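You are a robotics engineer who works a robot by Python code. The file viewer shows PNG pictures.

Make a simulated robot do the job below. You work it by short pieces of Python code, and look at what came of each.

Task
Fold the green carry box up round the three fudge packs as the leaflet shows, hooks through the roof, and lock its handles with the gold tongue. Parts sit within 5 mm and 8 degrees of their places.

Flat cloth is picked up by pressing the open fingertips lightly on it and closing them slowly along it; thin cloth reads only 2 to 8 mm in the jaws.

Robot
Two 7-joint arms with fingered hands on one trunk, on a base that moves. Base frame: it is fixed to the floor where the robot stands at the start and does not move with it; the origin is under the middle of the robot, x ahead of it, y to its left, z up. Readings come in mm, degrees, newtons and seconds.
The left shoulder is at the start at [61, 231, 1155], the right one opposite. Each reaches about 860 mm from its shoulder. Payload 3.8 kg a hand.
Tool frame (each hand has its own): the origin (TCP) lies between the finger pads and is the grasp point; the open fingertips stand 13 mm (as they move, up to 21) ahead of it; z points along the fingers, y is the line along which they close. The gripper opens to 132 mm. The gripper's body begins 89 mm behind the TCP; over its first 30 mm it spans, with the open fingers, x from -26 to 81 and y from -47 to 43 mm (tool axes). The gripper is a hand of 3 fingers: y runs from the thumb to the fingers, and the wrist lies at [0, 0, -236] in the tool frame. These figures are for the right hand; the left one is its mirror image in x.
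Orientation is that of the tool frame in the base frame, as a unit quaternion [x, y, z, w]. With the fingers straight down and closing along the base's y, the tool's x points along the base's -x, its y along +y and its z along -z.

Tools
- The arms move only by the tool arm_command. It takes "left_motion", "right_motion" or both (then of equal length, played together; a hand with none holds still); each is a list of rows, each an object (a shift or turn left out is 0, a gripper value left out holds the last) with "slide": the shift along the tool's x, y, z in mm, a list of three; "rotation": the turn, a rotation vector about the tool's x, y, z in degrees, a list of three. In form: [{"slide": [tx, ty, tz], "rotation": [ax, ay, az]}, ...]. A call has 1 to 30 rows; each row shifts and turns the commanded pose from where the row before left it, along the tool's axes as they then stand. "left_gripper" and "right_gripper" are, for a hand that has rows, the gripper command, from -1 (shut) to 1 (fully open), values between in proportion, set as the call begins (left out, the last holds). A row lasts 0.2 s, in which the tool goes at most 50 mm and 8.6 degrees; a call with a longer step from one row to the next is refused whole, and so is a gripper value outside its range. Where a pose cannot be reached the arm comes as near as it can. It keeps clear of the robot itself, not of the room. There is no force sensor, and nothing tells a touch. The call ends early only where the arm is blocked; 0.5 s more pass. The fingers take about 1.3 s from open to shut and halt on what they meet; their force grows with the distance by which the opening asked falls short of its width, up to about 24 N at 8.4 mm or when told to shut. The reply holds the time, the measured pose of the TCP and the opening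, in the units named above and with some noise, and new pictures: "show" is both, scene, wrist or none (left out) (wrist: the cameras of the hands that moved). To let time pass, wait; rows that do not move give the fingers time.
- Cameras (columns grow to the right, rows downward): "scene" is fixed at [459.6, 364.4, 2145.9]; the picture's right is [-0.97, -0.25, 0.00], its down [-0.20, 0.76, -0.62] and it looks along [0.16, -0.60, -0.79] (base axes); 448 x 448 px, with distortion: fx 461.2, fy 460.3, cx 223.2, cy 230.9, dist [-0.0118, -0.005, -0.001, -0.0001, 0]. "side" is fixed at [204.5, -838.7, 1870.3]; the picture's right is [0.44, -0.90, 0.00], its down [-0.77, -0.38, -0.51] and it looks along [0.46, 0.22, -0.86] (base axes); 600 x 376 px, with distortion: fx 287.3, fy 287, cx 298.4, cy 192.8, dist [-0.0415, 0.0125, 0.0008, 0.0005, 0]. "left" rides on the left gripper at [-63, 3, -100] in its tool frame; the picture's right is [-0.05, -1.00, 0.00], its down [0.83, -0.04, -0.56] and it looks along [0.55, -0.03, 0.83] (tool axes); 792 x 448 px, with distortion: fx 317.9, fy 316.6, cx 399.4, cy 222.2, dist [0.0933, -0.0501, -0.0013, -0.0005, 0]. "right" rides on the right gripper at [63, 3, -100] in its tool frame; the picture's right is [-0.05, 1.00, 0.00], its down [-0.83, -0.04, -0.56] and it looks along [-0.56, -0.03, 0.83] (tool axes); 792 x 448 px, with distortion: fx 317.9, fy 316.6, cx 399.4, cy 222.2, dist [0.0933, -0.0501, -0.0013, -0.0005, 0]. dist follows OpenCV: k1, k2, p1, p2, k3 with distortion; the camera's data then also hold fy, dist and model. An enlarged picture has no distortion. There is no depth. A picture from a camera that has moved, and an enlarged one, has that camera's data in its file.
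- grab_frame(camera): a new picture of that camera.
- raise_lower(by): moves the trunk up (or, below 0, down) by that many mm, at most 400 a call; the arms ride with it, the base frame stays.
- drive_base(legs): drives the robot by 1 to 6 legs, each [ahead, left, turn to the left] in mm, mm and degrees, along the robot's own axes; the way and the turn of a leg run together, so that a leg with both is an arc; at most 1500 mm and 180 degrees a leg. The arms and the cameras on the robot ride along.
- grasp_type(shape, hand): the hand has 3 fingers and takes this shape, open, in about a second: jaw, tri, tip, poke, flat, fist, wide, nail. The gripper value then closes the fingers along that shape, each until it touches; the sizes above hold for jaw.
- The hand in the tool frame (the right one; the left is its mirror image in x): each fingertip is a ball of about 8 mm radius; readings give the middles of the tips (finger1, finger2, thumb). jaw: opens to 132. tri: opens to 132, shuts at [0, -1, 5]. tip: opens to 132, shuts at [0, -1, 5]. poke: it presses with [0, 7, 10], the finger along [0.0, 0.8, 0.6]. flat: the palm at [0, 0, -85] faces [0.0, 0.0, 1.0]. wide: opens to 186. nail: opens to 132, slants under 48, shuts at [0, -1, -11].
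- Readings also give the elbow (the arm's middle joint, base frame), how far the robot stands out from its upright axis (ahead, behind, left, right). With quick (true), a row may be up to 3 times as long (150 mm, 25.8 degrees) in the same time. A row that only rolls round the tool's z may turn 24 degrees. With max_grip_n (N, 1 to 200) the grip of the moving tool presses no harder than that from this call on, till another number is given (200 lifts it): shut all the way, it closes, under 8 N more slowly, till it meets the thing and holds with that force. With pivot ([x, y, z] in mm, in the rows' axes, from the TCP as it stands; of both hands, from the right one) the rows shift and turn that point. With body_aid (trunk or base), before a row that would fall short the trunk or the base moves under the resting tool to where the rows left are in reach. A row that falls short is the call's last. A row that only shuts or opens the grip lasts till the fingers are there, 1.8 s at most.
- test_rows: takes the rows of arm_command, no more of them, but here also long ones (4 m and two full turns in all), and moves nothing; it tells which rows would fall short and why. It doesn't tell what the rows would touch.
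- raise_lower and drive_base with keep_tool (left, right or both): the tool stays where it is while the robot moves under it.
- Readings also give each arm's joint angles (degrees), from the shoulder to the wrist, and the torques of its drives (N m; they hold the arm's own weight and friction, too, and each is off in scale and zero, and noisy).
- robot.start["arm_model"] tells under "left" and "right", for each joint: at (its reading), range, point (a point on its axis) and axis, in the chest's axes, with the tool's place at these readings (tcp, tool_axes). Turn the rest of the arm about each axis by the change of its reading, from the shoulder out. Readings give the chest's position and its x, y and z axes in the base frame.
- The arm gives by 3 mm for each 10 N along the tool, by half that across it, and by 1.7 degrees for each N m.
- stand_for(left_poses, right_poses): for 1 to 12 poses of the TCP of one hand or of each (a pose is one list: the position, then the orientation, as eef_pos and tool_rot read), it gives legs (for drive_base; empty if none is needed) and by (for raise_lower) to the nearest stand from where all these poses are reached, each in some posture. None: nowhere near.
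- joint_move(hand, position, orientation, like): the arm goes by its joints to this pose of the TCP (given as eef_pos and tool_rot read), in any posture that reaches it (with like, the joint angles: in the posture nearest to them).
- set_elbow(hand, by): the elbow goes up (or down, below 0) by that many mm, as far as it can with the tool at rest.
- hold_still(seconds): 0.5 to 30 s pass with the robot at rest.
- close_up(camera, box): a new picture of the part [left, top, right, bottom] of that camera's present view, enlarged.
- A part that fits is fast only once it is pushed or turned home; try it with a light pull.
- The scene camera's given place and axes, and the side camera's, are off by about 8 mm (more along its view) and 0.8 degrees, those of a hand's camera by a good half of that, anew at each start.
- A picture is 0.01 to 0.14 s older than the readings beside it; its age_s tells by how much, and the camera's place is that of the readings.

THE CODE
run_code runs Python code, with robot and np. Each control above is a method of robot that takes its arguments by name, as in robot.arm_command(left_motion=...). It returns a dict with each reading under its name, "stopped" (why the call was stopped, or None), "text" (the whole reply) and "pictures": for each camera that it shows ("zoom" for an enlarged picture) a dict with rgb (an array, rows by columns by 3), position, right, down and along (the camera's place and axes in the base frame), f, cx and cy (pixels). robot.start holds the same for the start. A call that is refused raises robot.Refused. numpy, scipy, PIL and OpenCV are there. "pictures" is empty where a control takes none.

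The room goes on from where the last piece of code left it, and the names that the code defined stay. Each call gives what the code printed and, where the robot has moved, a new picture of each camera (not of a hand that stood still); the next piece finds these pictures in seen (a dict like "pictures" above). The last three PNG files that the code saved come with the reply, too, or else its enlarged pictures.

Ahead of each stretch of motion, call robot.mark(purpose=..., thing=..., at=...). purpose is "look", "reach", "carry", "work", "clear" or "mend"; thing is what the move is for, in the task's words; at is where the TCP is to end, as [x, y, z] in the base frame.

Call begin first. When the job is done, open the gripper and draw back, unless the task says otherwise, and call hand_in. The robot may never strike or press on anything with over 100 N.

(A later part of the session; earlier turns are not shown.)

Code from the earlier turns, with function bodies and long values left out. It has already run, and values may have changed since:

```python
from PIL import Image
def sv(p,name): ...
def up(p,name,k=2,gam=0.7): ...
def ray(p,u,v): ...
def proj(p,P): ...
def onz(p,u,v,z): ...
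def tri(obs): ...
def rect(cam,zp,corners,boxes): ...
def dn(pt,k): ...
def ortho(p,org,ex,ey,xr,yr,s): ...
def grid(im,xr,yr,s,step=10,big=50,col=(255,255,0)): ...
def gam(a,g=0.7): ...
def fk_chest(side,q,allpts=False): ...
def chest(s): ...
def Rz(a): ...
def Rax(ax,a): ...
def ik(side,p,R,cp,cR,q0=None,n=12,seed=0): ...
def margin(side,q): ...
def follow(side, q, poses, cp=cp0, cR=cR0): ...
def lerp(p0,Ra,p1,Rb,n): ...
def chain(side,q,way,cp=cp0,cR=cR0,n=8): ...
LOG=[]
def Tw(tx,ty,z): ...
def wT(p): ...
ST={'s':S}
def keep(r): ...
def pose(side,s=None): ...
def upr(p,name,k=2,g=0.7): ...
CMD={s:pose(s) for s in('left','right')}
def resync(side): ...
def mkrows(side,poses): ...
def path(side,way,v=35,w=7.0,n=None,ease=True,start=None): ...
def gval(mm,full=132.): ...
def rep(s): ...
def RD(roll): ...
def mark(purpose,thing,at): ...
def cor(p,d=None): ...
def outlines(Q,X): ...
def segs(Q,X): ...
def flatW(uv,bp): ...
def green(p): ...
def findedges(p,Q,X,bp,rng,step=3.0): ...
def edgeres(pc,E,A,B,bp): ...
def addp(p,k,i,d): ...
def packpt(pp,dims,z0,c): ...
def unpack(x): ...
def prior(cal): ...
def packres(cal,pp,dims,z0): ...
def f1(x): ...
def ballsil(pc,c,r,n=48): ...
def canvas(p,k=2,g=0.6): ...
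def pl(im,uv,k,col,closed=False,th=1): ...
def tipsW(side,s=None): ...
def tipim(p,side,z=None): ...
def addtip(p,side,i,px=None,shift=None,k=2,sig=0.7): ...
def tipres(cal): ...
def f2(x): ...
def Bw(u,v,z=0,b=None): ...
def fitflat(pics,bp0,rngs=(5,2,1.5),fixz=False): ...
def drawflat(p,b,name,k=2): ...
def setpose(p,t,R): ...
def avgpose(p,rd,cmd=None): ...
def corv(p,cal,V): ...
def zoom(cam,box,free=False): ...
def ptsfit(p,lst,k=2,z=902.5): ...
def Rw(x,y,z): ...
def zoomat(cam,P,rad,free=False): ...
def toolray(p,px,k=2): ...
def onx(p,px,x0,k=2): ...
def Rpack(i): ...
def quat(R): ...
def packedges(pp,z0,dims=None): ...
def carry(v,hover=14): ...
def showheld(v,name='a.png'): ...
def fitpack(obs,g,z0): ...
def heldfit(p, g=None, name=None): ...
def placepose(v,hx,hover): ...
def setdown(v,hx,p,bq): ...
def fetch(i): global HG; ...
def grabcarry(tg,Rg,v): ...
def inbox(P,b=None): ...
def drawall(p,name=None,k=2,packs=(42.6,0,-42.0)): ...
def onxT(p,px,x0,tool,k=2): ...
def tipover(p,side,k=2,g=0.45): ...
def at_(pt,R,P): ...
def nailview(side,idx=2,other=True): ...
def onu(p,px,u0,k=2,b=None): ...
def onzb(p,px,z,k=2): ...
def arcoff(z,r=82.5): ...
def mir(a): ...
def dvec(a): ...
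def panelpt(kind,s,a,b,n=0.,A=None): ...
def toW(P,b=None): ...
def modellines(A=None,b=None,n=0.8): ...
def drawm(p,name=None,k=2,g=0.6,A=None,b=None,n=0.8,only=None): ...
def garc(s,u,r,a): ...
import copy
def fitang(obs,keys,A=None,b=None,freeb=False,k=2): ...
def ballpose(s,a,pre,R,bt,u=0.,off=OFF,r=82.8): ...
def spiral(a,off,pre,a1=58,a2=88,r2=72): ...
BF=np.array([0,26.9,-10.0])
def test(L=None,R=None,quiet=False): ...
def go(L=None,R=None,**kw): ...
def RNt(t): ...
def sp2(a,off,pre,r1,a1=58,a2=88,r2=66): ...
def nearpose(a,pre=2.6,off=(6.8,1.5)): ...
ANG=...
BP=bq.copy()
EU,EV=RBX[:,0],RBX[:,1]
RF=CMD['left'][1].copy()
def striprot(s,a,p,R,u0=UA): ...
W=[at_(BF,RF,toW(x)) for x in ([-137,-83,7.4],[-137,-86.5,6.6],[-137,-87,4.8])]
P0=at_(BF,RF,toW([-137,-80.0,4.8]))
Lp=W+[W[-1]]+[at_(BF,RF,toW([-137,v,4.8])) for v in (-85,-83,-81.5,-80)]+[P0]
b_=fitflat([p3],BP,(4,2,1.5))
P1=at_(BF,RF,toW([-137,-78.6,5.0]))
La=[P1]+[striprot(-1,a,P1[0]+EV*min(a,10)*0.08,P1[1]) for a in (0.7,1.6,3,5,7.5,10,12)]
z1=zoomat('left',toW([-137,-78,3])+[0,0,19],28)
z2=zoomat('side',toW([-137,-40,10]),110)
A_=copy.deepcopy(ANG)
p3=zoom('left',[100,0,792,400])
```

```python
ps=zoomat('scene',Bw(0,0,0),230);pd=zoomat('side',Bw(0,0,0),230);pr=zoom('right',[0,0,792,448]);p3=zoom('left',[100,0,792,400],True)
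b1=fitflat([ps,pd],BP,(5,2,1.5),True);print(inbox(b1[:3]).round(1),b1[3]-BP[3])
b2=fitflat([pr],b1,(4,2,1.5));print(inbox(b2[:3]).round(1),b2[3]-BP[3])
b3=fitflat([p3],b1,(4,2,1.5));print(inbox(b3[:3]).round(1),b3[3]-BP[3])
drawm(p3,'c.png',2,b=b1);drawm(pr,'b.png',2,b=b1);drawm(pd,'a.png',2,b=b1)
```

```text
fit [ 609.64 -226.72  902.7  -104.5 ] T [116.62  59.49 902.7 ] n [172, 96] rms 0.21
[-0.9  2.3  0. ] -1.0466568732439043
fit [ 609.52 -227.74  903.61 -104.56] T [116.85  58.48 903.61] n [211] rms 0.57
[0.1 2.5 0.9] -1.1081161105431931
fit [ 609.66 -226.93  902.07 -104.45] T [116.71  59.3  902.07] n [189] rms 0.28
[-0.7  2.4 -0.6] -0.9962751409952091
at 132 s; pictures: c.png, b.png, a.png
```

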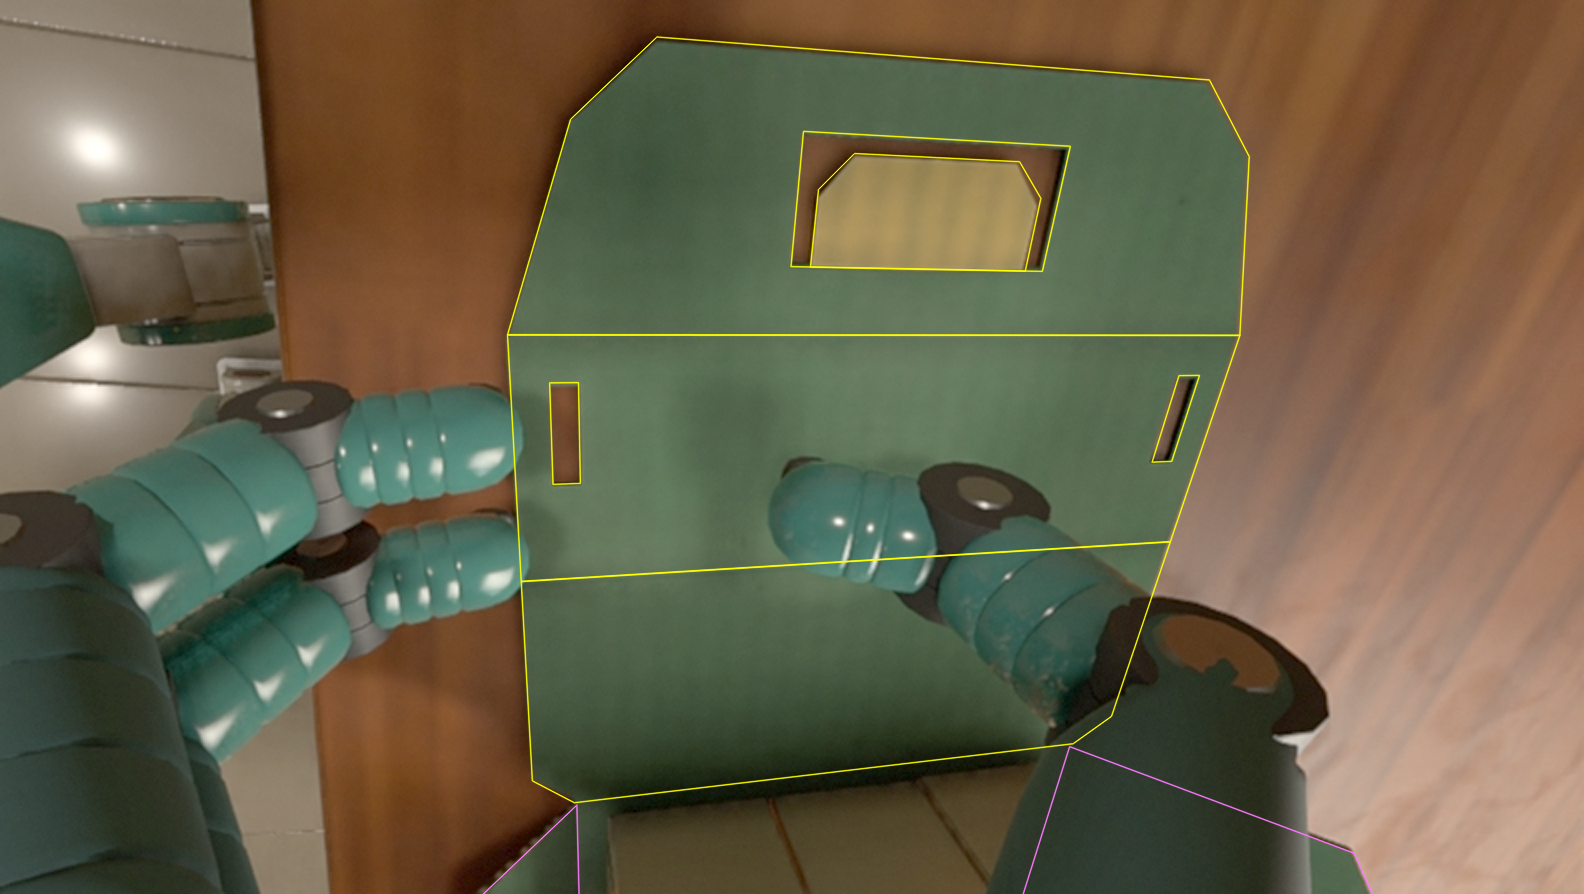

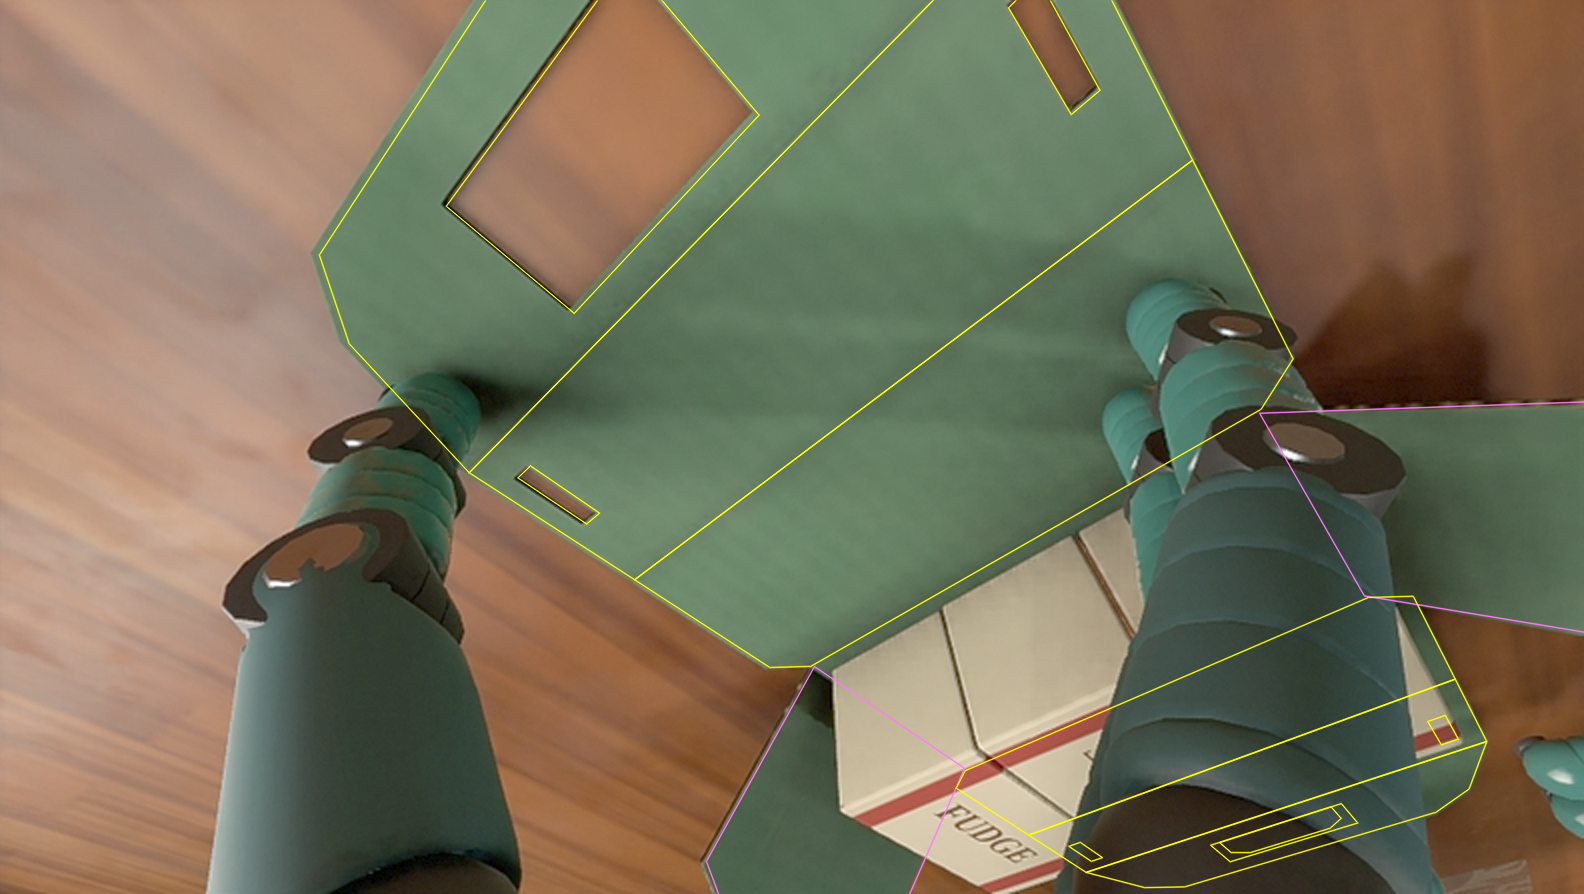

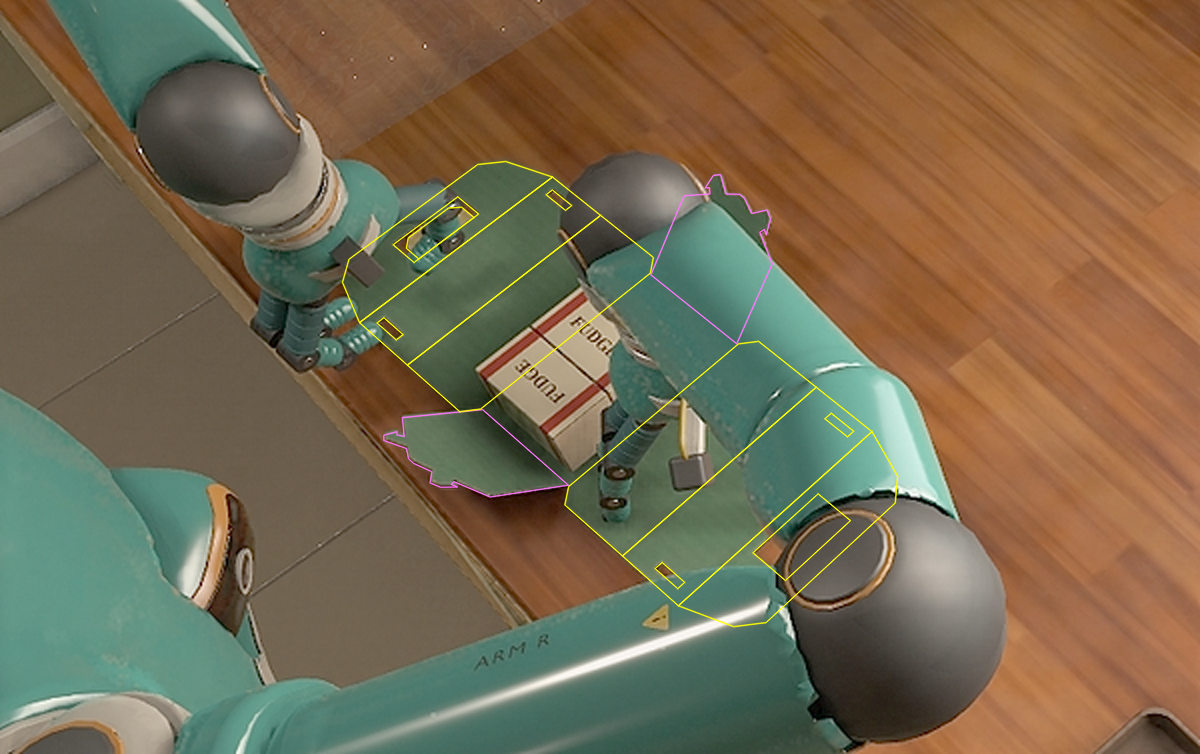

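```python
BP=b1.copy();RBX=Rz(BP[3]+90);EU=Rz(BP[3])[:,0];EV=Rz(BP[3])[:,1]
print(RBX.round(3),EU,EV,(RNt(0)).round(2))
rep('right')
def toolpt(p,side,px,x,k=2):
    o,d=ray(cor(p),*dn(px,k));P,R=pose(side);o=R.T@(o-P);d=R.T@d;return (o+d*(x-o[0])/d[0]).round(1)
for nm,px,x in(('thumb PIP',(315,560),10.5),('thumb DIP',(368,432),10),('f PIP',(1303,442),22.5),('f DIP',(1235,325),22)):
    print(nm,toolpt(pr,'right',px,x))
for s in('left','right'): print(s,[j['range'] for j in robot.start['arm_model'][s]['joints']] if 'joints' in robot.start['arm_model'][s] else robot.start['arm_model'][s])
```

```text
[[ 0.97  0.25  0.  ]
 [-0.25  0.97 -0.  ]
 [-0.    0.    1.  ]] [-0.25 -0.97 -0.  ] [ 0.97 -0.25  0.  ] [[ 0.97 -0.25  0.  ]
 [-0.25 -0.97  0.  ]
 [ 0.    0.   -1.  ]]
right t 132.0 T [129.9 -58.5 913.9] err [ 1.5 -0.2  4.7] roterr [-0.1 -0.1 -0.5] w 130.7 tips [[12.4, 73.1, 5.0], [-11.9, 74.5, 4.6], [-0.1, -74.5, 4.1]]
   q [114.6, 66.7, -90.7, 123.0, -81.4, 74.9, 117.3] tau [10.06, 1.69, 3.28, -0.19, -0.2, -0.29, -0.04] chest [252.7, -105.6, 1130.0]
thumb PIP [ 10.5 -59.2 -49.2]
thumb DIP [ 10.  -71.9 -17.8]
f PIP [ 22.5  56.8 -50.6]
f DIP [ 22.   68.  -19.7]
left {'at': [161.01, 35.36, -107.63, 95.88, -37.18, 72.63, -15.99], 'range': [[-66.0, 170.0], [-23.0, 147.0], [-147.0, 147.0], [2.0, 144.0], [-164.0, 164.0], [-115.0, 115.0], [-172.0, 172.0]], 'point': [[20.0, 173.9, 0.0], [26.6, 231.2, 37.9], [56.5, 234.3, 129.8], [137.7, 214.4, 341.6], [181.2, 125.2, 351.2], [251.9, -60.4, 312.7], [270.7, -60.4, 261.0]], 'axis': [[0.0, -0.9553, -0.2955], [-0.9456, -0.0962, 0.3109], [-0.3092, -0.0324, -0.9505], [0.8704, 0.393, -0.2965], [-0.3494, 0.9175, 0.1901], [0.903, 0.2757, 0.3294], [-0.3427, 0.0001, 0.9394]], 'slides': [False, False, False, False, False, False, False], 'tcp': [332.9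, -60.5, 90.7], 'tool_axes': [[-0.9394, -0.0003, -0.3427], [-0.0002, 1.0, -0.0002], [0.3427, -0.0001, -0.9394]]}
right {'at': [41.2, 126.46, 17.88, 111.84, -40.59, 107.58, 131.37], 'range': [[-66.0, 170.0], [-23.0, 147.0], [-147.0, 147.0], [2.0, 144.0], [-164.0, 164.0], [-115.0, 115.0], [-172.0, 172.0]], 'point': [[20.0, -173.9, 0.0], [33.4, -241.4, 4.8], [12.4, -321.6, 54.7], [-21.1, -498.3, 194.2], [32.8, -457.2, 267.4], [147.8, -329.8, 374.5], [166.7, -329.8, 322.9]], 'axis': [[0.0, -0.9553, 0.2955], [-0.7524, -0.1947, -0.6293], [-0.2174, -0.8285, 0.5162], [-0.8228, 0.44, 0.3598], [0.5683, 0.6298, 0.5295], [-0.6206, 0.7506, -0.2267], [0.3433, 0.0002, -0.9392]], 'slides': [False, False, False, False, False, False, False], 'tcp': [229.0, -329.7, 152.5], 'tool_axes': [[-0.9392, 0.0003, -0.3433], [0.0002, 1.0, 0.0003], [0.3433, 0.0002, -0.9392]]}
at 132 s; pictures: none, as the robot has not moved
```

```python
EZ=np.array([0,0,1.])
def axes():
    global RBX,EU,EV
    RBX=Rz(BP[3]+90);EU=Rz(BP[3])[:,0];EV=Rz(BP[3])[:,1]
def RP(s,e):
    """pinch of the handle of side s: pointing inward, e degrees down; fingers on the outer face"""
    e=np.radians(e);z=-s*np.cos(e)*EU-np.sin(e)*EZ;y=s*np.sin(e)*EU-np.cos(e)*EZ
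    return np.array([np.cross(y,z),y,z]).T
def tiltfar(g,p,R):
    Q_=Rax(EU,g);o=toW([0,-77.8,-1.6]);return o+Q_@(p-o),Q_@R
PT=np.array([0,-0.5,4.5])
def strippt(s,w,r,h,a=180.,v=45.):
    A=copy.deepcopy(ANG);A['w'][s],A['r'][s],A['h'][s]=w,r,h
    return toW(panelpt('handle',s,a,v,0,A)[0])
GAM=14.
# right hand: far gable
Rg=RNt(-25);Gp=at_(PT,Rg,garc(1,0,62,50))
Gpre=(Gp[0]-Rg[:,2]*55,Rg)
Gup=tiltfar(GAM,*at_(PT,RNt(-25),garc(1,0,62,62)))
# left hand
Lins=tiltfar(GAM,*at_(np.array([0,53,5.]),RP(-1,15),toW([-179,45,-1.6-8-9])))
Lpre=(Lins[0]-EU*45+EZ*3,Lins[1]);Lhi=(Lpre[0]+EZ*35-EU*5,Lins[1])
print(inbox(Lins[0]),inbox(Lins[0]+Lins[1]@[12,53,5]),inbox(Lins[0]+Lins[1]@[-12,53,5]))
cp,cR=chest(ST['s']) if callable(chest) else (None,None)
ql=chain('left',ST['s']['left_joint angles'],[('up',CMD['left'][0]+EZ*50-EU*30,CMD['left'][1]),('hi',*Lhi),('ins',*Lins),
  ('20',*at_(PT,RP(-1,20),strippt(-1,20,20,20))),('45',*at_(PT,RP(-1,55),strippt(-1,45,65,55))),('85',*at_(PT,RP(-1,85),strippt(-1,85,125,85))),('90',*at_(PT,RP(-1,80),strippt(-1,90,146.5,90))),('back',*at_(PT,RP(-1,40),strippt(-1,90,146.5,50)))],cp,cR)
def RW(s,e):
    """closing along v, pointing inward from side s, e down, camera on top"""
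    return Rax(EV,s*(90-e))@RNt(0)@Rz(180)
qr=chain('right',ST['s']['right_joint angles'],[('up',CMD['right'][0]+EZ*70,CMD['right'][1]),('pre',*Gpre),('g',*Gp),('up',*Gup),('g',*Gpre)],cp,cR)
for nm,Rw in(('camtop',RW(1,25)),('camunder',RW(1,25)@Rz(180))):
    print(nm,'cam at',inbox(BP[:3]+Rw@[63,3,-100]).round(0),'y',inbox(BP[:3]+Rw[:,1]).round(1))
    chain('right',qr,[('wide',toW([70,0,25]),Rw),('wide',toW([30,0,45]),Rw)],cp,cR,n=16)
```

```text
[-170.11   32.77   62.54] [-179.     33.82    8.71] [-179.     57.11   14.52]
left up [ 138.   60. -100.  137.  -78.   79.  101.] err 0.0 marg 7.0 elbow [ 626.  171. 1316.]
left hi [ 114.   97. -119.  111.   13.   53. -135.] err 33.6 marg 28.0 elbow [ 542.  364. 1220.]
left ins [  97.   91. -104.  114.   14.   43. -138.] err 0.0 marg 30.0 elbow [ 570.  350. 1187.]
left 20 [  98.   88. -102.  108.    4.   46. -115.] err 0.0 marg 36.0 elbow [ 582.  339. 1185.]
left 45 [ 135.   79. -112.  116.  -43.   46.  -48.] err 0.0 marg 28.0 elbow [ 596.  276. 1286.]
left 85 [ 142.   46. -103.   98.  -54.   70.  -19.] err 0.0 marg 28.0 elbow [ 621.   93. 1333.]
left 90 [135.  46. -95. 100. -60.  68. -15.] err 0.0 marg 35.0 elbow [ 640.   98. 1302.]
left back [108.  70. -81. 116. -55.  37. -35.] err 0.0 marg 28.0 elbow [ 643.  249. 1201.]
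right up [122.  69. -88. 122. -72.  81. 114.] err 0.0 marg 22.0 elbow [ 417. -589. 1254.]
right pre [132.  20. -98.  65. -70. 102. -25.] err 0.0 marg 13.0 elbow [ 540. -347. 1257.]
right g [ 133.   22. -108.   71.  -66.   92.  -24.] err 0.0 marg 23.0 elbow [ 539. -358. 1259.]
right up [ 142.   28. -106.   91.  -72.   88.   -6.] err 0.0 marg 27.0 elbow [ 511. -371. 1316.]
right g [ 137.   19. -107.   65.  -62.   97.  -27.] err 0.0 marg 18.0 elbow [ 532. -334. 1277.]
camtop cam at [ 89. -63.  45.] y [-0.4 -0.   0.9]
right wide [ 116.   82. -125.  120. -164.  -31. -127.] err 16.1 marg 0.0 elbow [ 353. -636. 1220.]
right wide [ 125.   75. -131.  123. -149.  -27. -135.] err 0.0 marg 15.0 elbow [ 383. -613. 1247.]
camunder cam at [92. 63. 40.] y [ 0.4  0.  -0.9]
right wide [ 71.  84. -69. 121. -28.  33. -85.] err 0.0 marg 23.0 elbow [ 306. -662. 1126.]
right wide [ 79.  81. -72. 123. -33.  28. -75.] err 0.0 marg 21.0 elbow [ 334. -654. 1131.]
at 132 s; pictures: none, as the robot has not moved
```

```python
def axes():
    global RBX,EU,EV
    RBX=Rz(BP[3]);EU=RBX[:,0];EV=RBX[:,1]
axes();print((RBX.T@RNt(0)).round(2))
Rg=RNt(-25);Gp=at_(PT,Rg,garc(1,0,62,50))
Gpre=(Gp[0]-Rg[:,2]*55,Rg)
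Gup=tiltfar(GAM,*at_(PT,RNt(-25),garc(1,0,62,62)))
qr=chain('right',ST['s']['right_joint angles'],[('up',CMD['right'][0]+EZ*70,CMD['right'][1]),('pre',*Gpre),('g',*Gp),('up',*Gup),('g',*Gpre)],cp,cR)
for nm,Rw in(('camtop',RW(1,25)),('camunder',RW(1,25)@Rz(180))):
    print(nm,'cam at',inbox(BP[:3]+Rw@[63,3,-100]).round(0),'y',inbox(BP[:3]+Rw[:,1]).round(1))
    chain('right',qr,[('wide',toW([70,0,25]),Rw),('wide',toW([30,0,45]),Rw)],cp,cR,n=16)
Lw=[(CMD['left'][0]+EZ*35-EU*20+EV*15,CMD['left'][1]@Rz(15)),(toW([-195,10,95]),RP(-1,75)@Rz(-15)),Lhi]
ql=chain('left',ST['s']['left_joint angles'],[('w',*w) for w in Lw]+[('ins',*Lins)],cp,cR,n=12)
Lp=path('left',Lw,v=30,w=8);Rp=path('right',[(CMD['right'][0]+EZ*45,CMD['right'][1]),(toW([55,70,125]),RNt(-10)@Rz(8)),Gpre],v=30,w=7,n=len(Lp))
print(len(Lp),test(Lp,Rp))
```

```text
[[ 1. -0.  0.]
 [-0. -1.  0.]
 [ 0.  0. -1.]]
right up [122.  69. -88. 122. -72.  81. 114.] err 0.0 marg 22.0 elbow [ 417. -589. 1254.]
right pre [122.  23. -92.  38. -52. 109.  41.] err 0.0 marg 6.0 elbow [ 551. -380. 1208.]
right g [ 123.   28. -104.   54.  -43.   96.   44.] err 0.0 marg 19.0 elbow [ 546. -406. 1216.]
right up [ 134.   40. -103.   81.  -50.   82.   59.] err 0.0 marg 33.0 elbow [ 507. -450. 1287.]
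right g [ 126.   23. -105.   38.  -41.  106.   38.] err 0.0 marg 9.0 elbow [ 549. -372. 1223.]
camtop cam at [64.  3. 99.] y [0. 1. 0.]
right wide [ 113.   83. -121.  120.   13.   30.  146.] err 0.0 marg 24.0 elbow [ 349. -639. 1214.]
right wide [ 118.   78. -121.  123.   19.   25.  145.] err 0.0 marg 21.0 elbow [ 372. -625. 1227.]
camunder cam at [117.  -3. -15.] y [-0. -1.  0.]
right wide [ 79.  85. -78. 121. -21.  32.  -1.] err 0.0 marg 23.0 elbow [ 312. -660. 1142.]
right wide [ 85.  82. -80. 123. -26.  26.   8.] err 0.0 marg 21.0 elbow [ 339. -652. 1147.]
left w [ 134.   57. -100.  134.  -81.   79.   85.] err 0.0 marg 10.0 elbow [ 638.  158. 1299.]
left w [119.  84. -87. 123. -65.  71. -13.] err 0.0 marg 21.0 elbow [ 594.  303. 1248.]
left w [  80.   99.  -80.  111.    4.   52. -125.] err 0.0 marg 33.0 elbow [ 532.  379. 1186.]
left ins [  75.   91.  -77.  114.    2.   42. -126.] err 0.0 marg 30.0 elbow [ 558.  365. 1154.]
every row is in reach
21 True
at 132 s; pictures: scene, side
```

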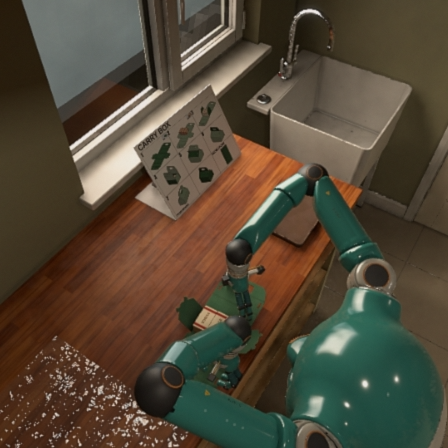

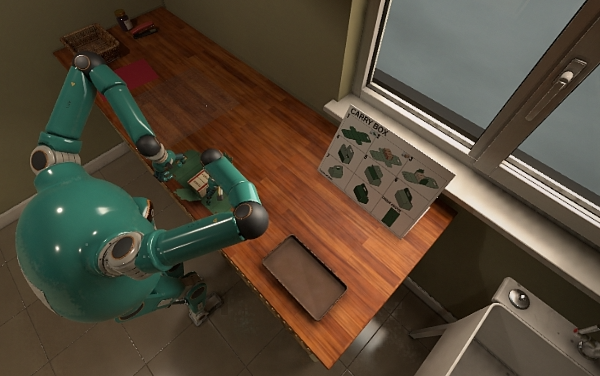

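```python
Rg=RNt(-21);Gp=at_(PT,Rg,garc(1,0,62,50));Gpre=(Gp[0]-Rg[:,2]*50,Rg)
Lp=path('left',Lw,v=30,w=8);Rp=path('right',[(CMD['right'][0]+EZ*45,CMD['right'][1]),(toW([55,70,115]),RNt(-10)@Rz(8)),Gpre],v=30,w=7,n=len(Lp))
mark('reach','far gable and left handle of the green carry box',Gpre[0])
r=go(L=Lp,R=Rp)
keep(robot.grasp_type(shape='jaw',hand='left'));rep('left')
ps=zoomat('scene',Bw(0,0,0),260);pd=zoomat('side',Bw(0,0,0),260);pr=zoom('right',[0,0,792,448],True);p3=zoom('left',[0,0,792,448],True)
b1=fitflat([ps,pd],BP,(4,2,1.5),True);print(inbox(b1[:3]).round(1),b1[3]-BP[3])
drawm(p3,'c.png',2,b=b1);drawm(pr,'b.png',2,b=b1);drawm(pd,'a.png',2,b=b1)
```

```text
left t 136.7 T [ 131.6  282.2 1003.5] err [-0.4  0.7  0.3] roterr [-0.4 -0.2  0.3] w 37.8 tips [[-12.4, 26.3, -11.3], [10.9, 26.5, -11.0], [-0.2, -28.4, -11.2]]
   q [96.3, 99.3, -98.4, 111.6, 8.4, 52.1, -129.3] tau [7.35, 6.45, 5.58, -0.69, 0.77, 0.54, -0.1] chest [253.6, -107.7, 1127.8]
right t 136.7 T [ 246.    68.8 1001.3] err [ 2.6 -0.6  0.8] roterr [-0.3 -0.  -0.2] w 131.8 tips [[12.0, 74.6, 4.8], [-11.7, 73.9, 6.0], [-0.1, -74.5, 4.1]]
   q [119.5, 28.5, -81.7, 49.4, -61.9, 107.1, 49.1] tau [18.57, 4.61, 4.48, -1.25, 0.28, 0.28, -0.01] chest [253.6, -107.7, 1127.8]
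left t 137.6 T [ 131.7  282.2 1003.2] err [-0.3  0.8 -0. ] roterr [-0.2 -0.   0.4] w 128.6 tips [[-12.5, 72.5, 4.5], [11.9, 73.0, 4.1], [-0.5, -72.1, 4.7]]
   q [96.3, 99.3, -98.4, 111.6, 8.3, 52.0, -129.2] tau [8.06, 7.4, 5.01, -0.12, 0.71, 0.45, -0.07] chest [253.8, -107.6, 1127.8]
fit [ 609.7  -227.05  902.7  -104.55] T [116.79  59.2  902.7 ] n [408, 346] rms 0.3
[0.3 0.1 0. ] -0.05282375708317488
at 138 s; pictures: scene, right, left, side, c.png, b.png, a.png
```

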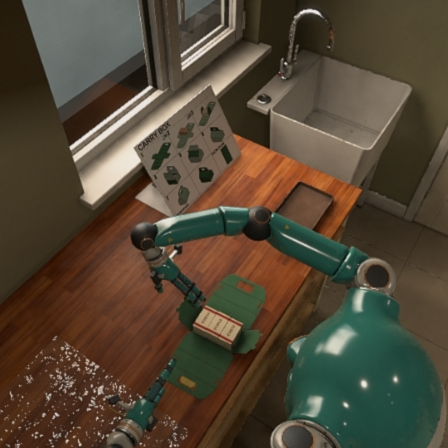

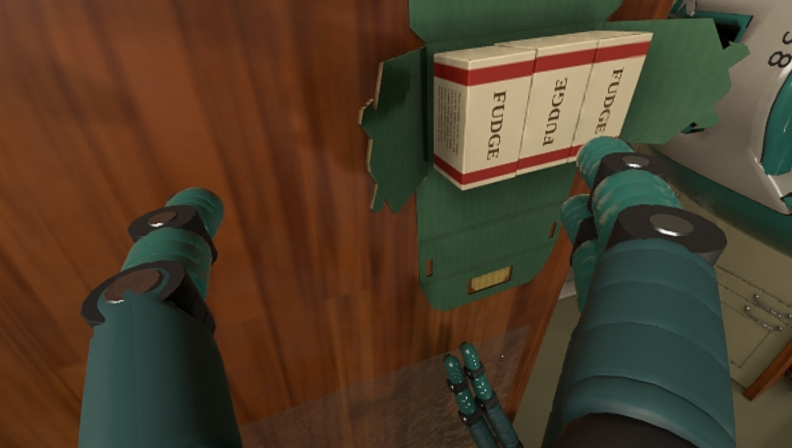

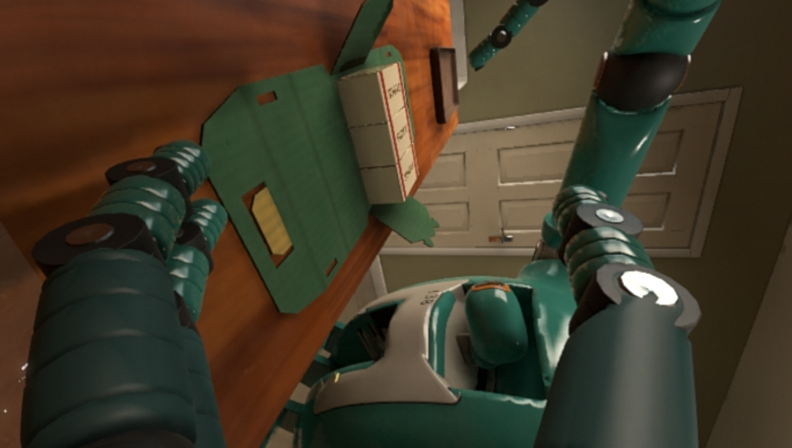

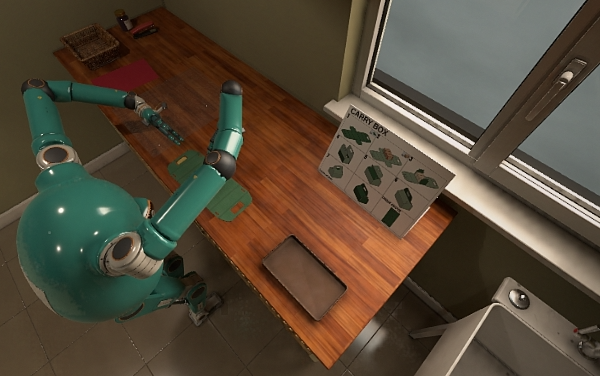

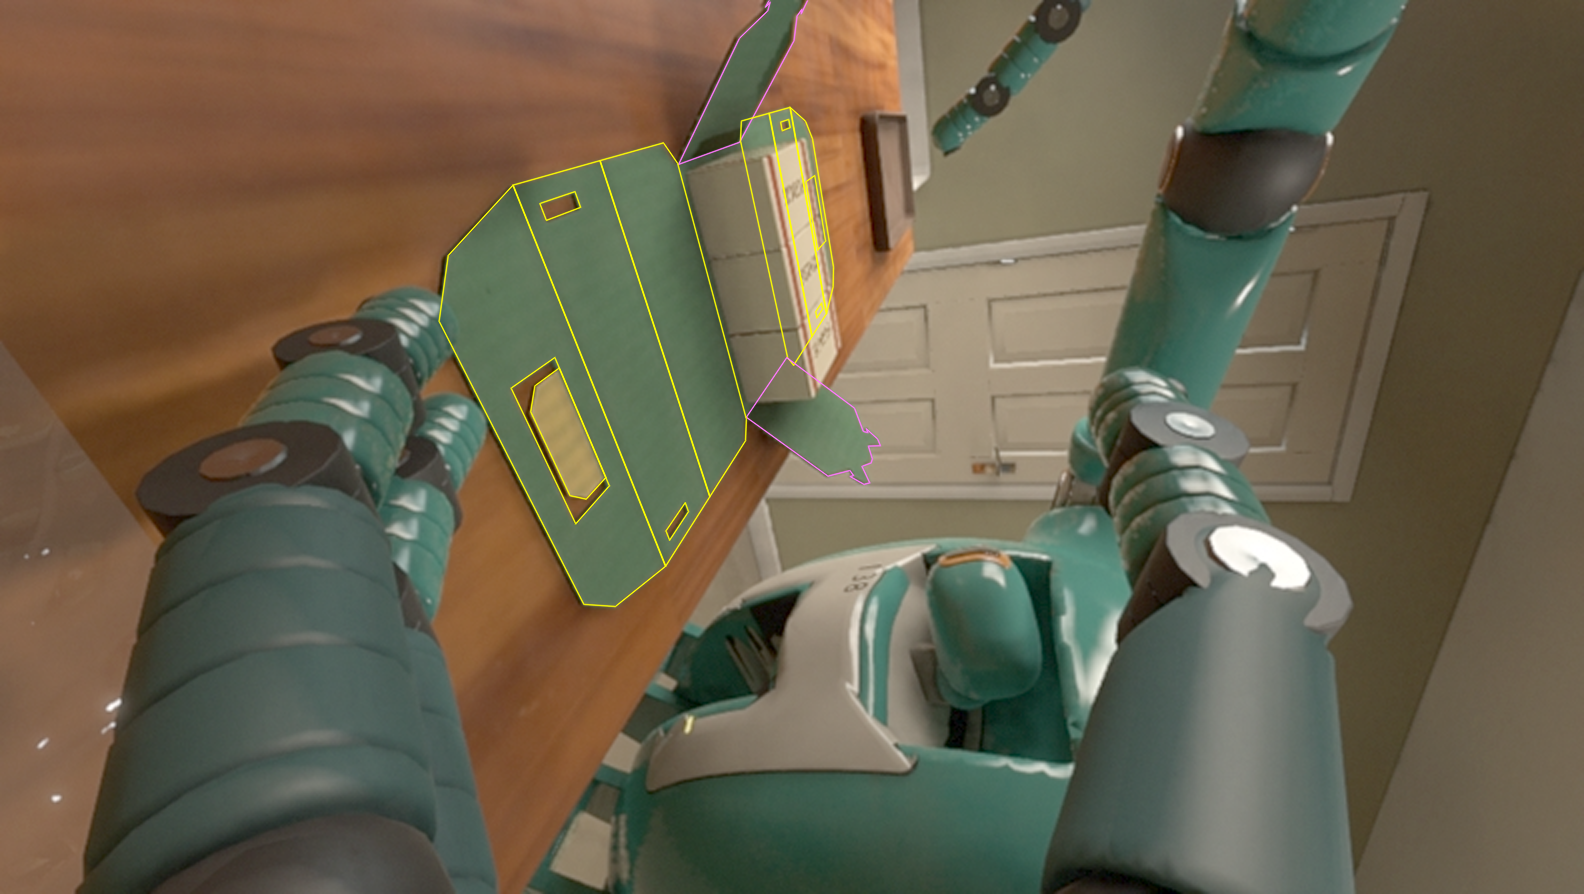

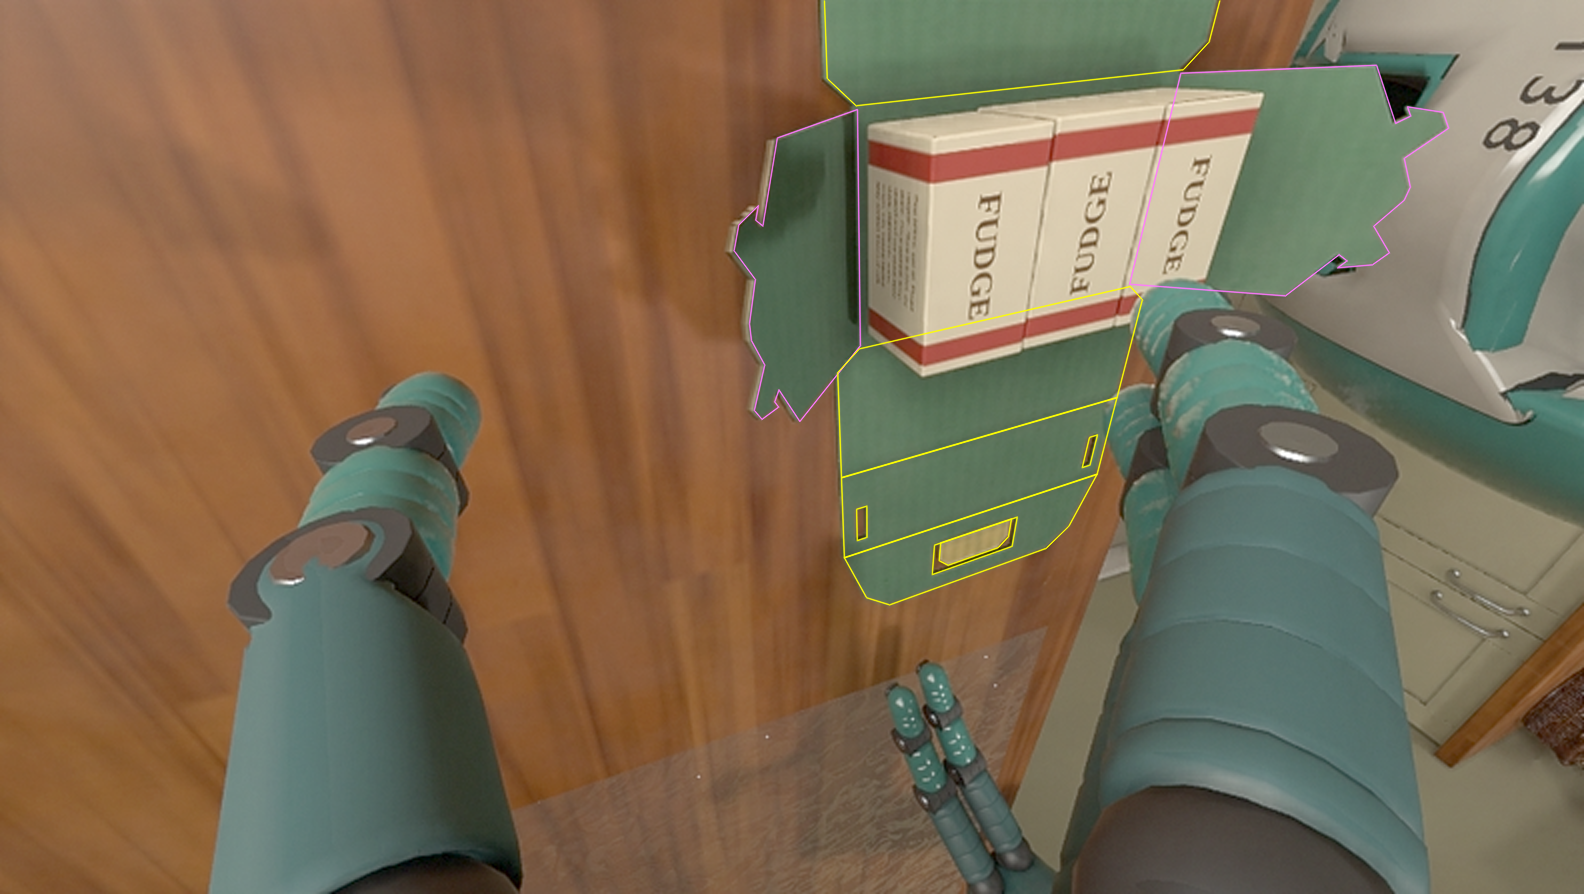

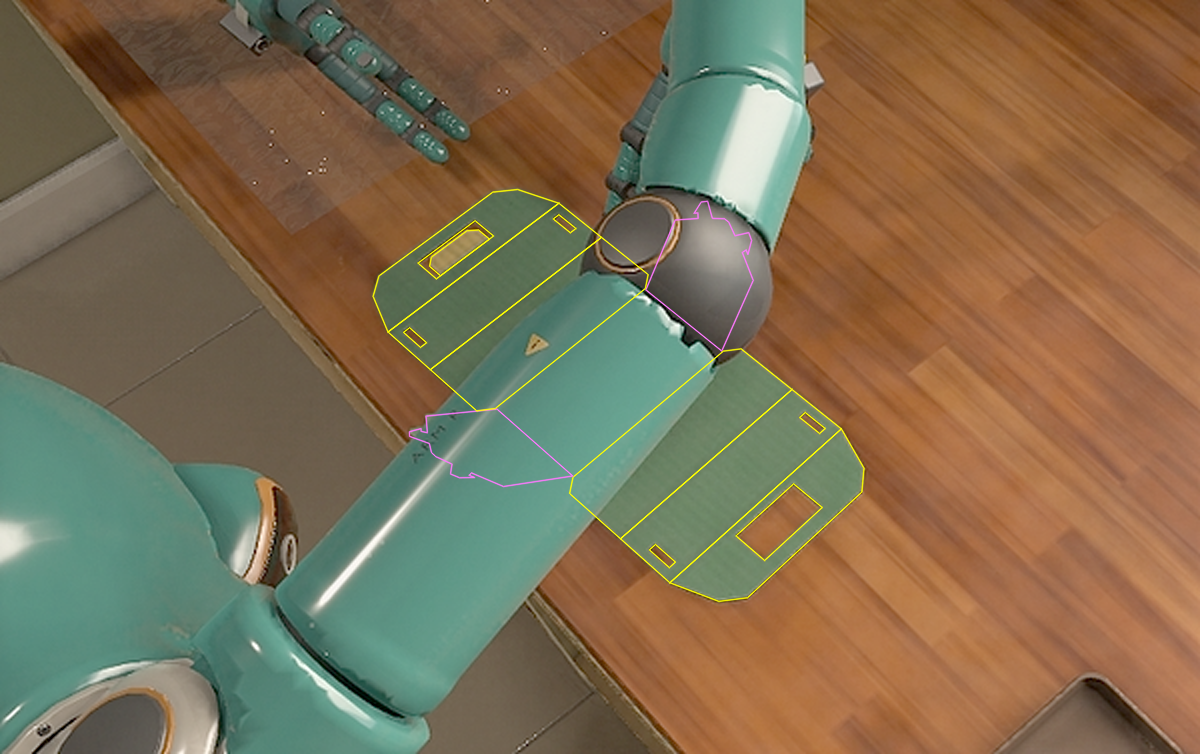

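```python
BP=b1.copy();axes()
Rg=RNt(-21);Gp=at_(PT,Rg,garc(1,0,62,49))
Gup=tiltfar(GAM,*at_(PT,RNt(-25),garc(1,0,62,62)))
Lins=tiltfar(GAM,*at_(np.array([0,53,5.]),RP(-1,15),toW([-179,45,-1.6-8-7.5])))
Lpre=(Lins[0]-EU*42+EZ*1,Lins[1])
Rp=path('right',[Gp],v=12);Lp=path('left',[Lpre],n=len(Rp))
mark('reach','far gable of the green carry box',Gp[0])
go(L=Lp,R=Rp,gl=gval(90),gr=gval(50))
pr=zoom('right',[0,0,792,448],True);drawm(pr,'b.png',2)
print(inbox(tipsW('right')).round(1),inbox(tipsW('left')).round(1))
go(R=[Gp],gr=-1,max_grip_n=14)
mark('work','far gable: tip the blank so that the left handle comes off the table',Gup[0])
Rp=path('right',[tiltfar(GAM*0.25,*at_(PT,RNt(-22),garc(1,0,62,57))),Gup],v=7,w=3)
go(R=Rp)
pr=zoom('right',[0,0,792,448],True);p3=zoom('left',[0,0,792,448],True)
def drawt(p,name,g,A=None,k=2,b=None,n=0.8,gam=0.6):
    im=canvas(p,k,gam);pc=cor(p)
    for kind,s,P in modellines(A,b,n):
        P=np.array([tiltfar(g,x,np.eye(3))[0] for x in P])
        if ((P-pc['position'])@pc['along']).min()>5: pl(im,proj(pc,P),k,(255,255,0) if kind!='gable' else (255,120,255),True)
    Image.fromarray(im).save(name)
A_=copy.deepcopy(ANG);A_['g'][1]=62
drawt(pr,'a.png',GAM,A_);drawt(p3,'c.png',GAM,A_)
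```

```text
left t 139.5 T [133.1 274.4 966.7] err [ 0.5  1.2 -1. ] roterr [-0.2 -0.1  0.4] w 87.2 tips [[-12.0, 53.2, 4.8], [11.6, 52.8, 5.0], [0.3, -54.7, 4.4]]
   q [91.6, 95.7, -98.4, 110.7, 10.2, 49.9, -135.3] tau [8.15, 7.96, 5.03, 0.22, 0.65, 0.54, 0.01] chest [253.8, -107.6, 1127.8]
right t 139.5 T [226.2  66.9 953. ] err [-0.3 -0.9 -0.1] roterr [-0.3 -0.  -0.3] w 50.5 tips [[12.7, 31.2, 5.1], [-12.3, 30.3, 5.0], [-0.2, -36.3, 4.0]]
   q [115.0, 31.5, -82.3, 60.0, -63.2, 100.7, 53.7] tau [18.52, 5.11, 5.14, -0.87, 0.25, 0.23, 0.03] chest [253.8, -107.6, 1127.8]
[[ 13.4  78.6  56.8]
 [-11.6  79.6  56.4]
 [  0.9 142.1  33.5]] [[-222.4   57.4   15.8]
 [-221.9   34.4   10.4]
 [-195.    20.2  114.1]]
right t 141.6 T [226.   66.9 953.3] err [-0.5 -0.8  0.2] roterr [-0.3  0.  -0.2] w 0.2 tips [[11.5, 7.6, 5.8], [-12.2, 8.4, 5.1], [-0.8, -8.4, 4.4]]
   q [115.0, 31.5, -82.3, 59.9, -63.1, 100.8, 53.7] tau [18.43, 4.81, 5.08, -0.68, 0.17, -0.02, 0.05] chest [253.8, -107.6, 1127.7]
right t 144.4 T [ 197.2   65.  1001.2] err [ 1.6 -0.3 -0.7] roterr [ 0.  -0.  -0.3] w 0.2 tips [[11.5, 7.6, 5.8], [-11.9, 7.1, 5.1], [-0.5, -6.1, 3.2]]
   q [120.6, 40.9, -81.3, 81.2, -64.5, 94.4, 66.2] tau [17.4, 4.75, 6.57, -1.55, 0.38, 0.29, -0.04] chest [253.7, -106.1, 1129.0]
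at 144 s; pictures: scene, right, left, side, b.png, a.png, c.png
```

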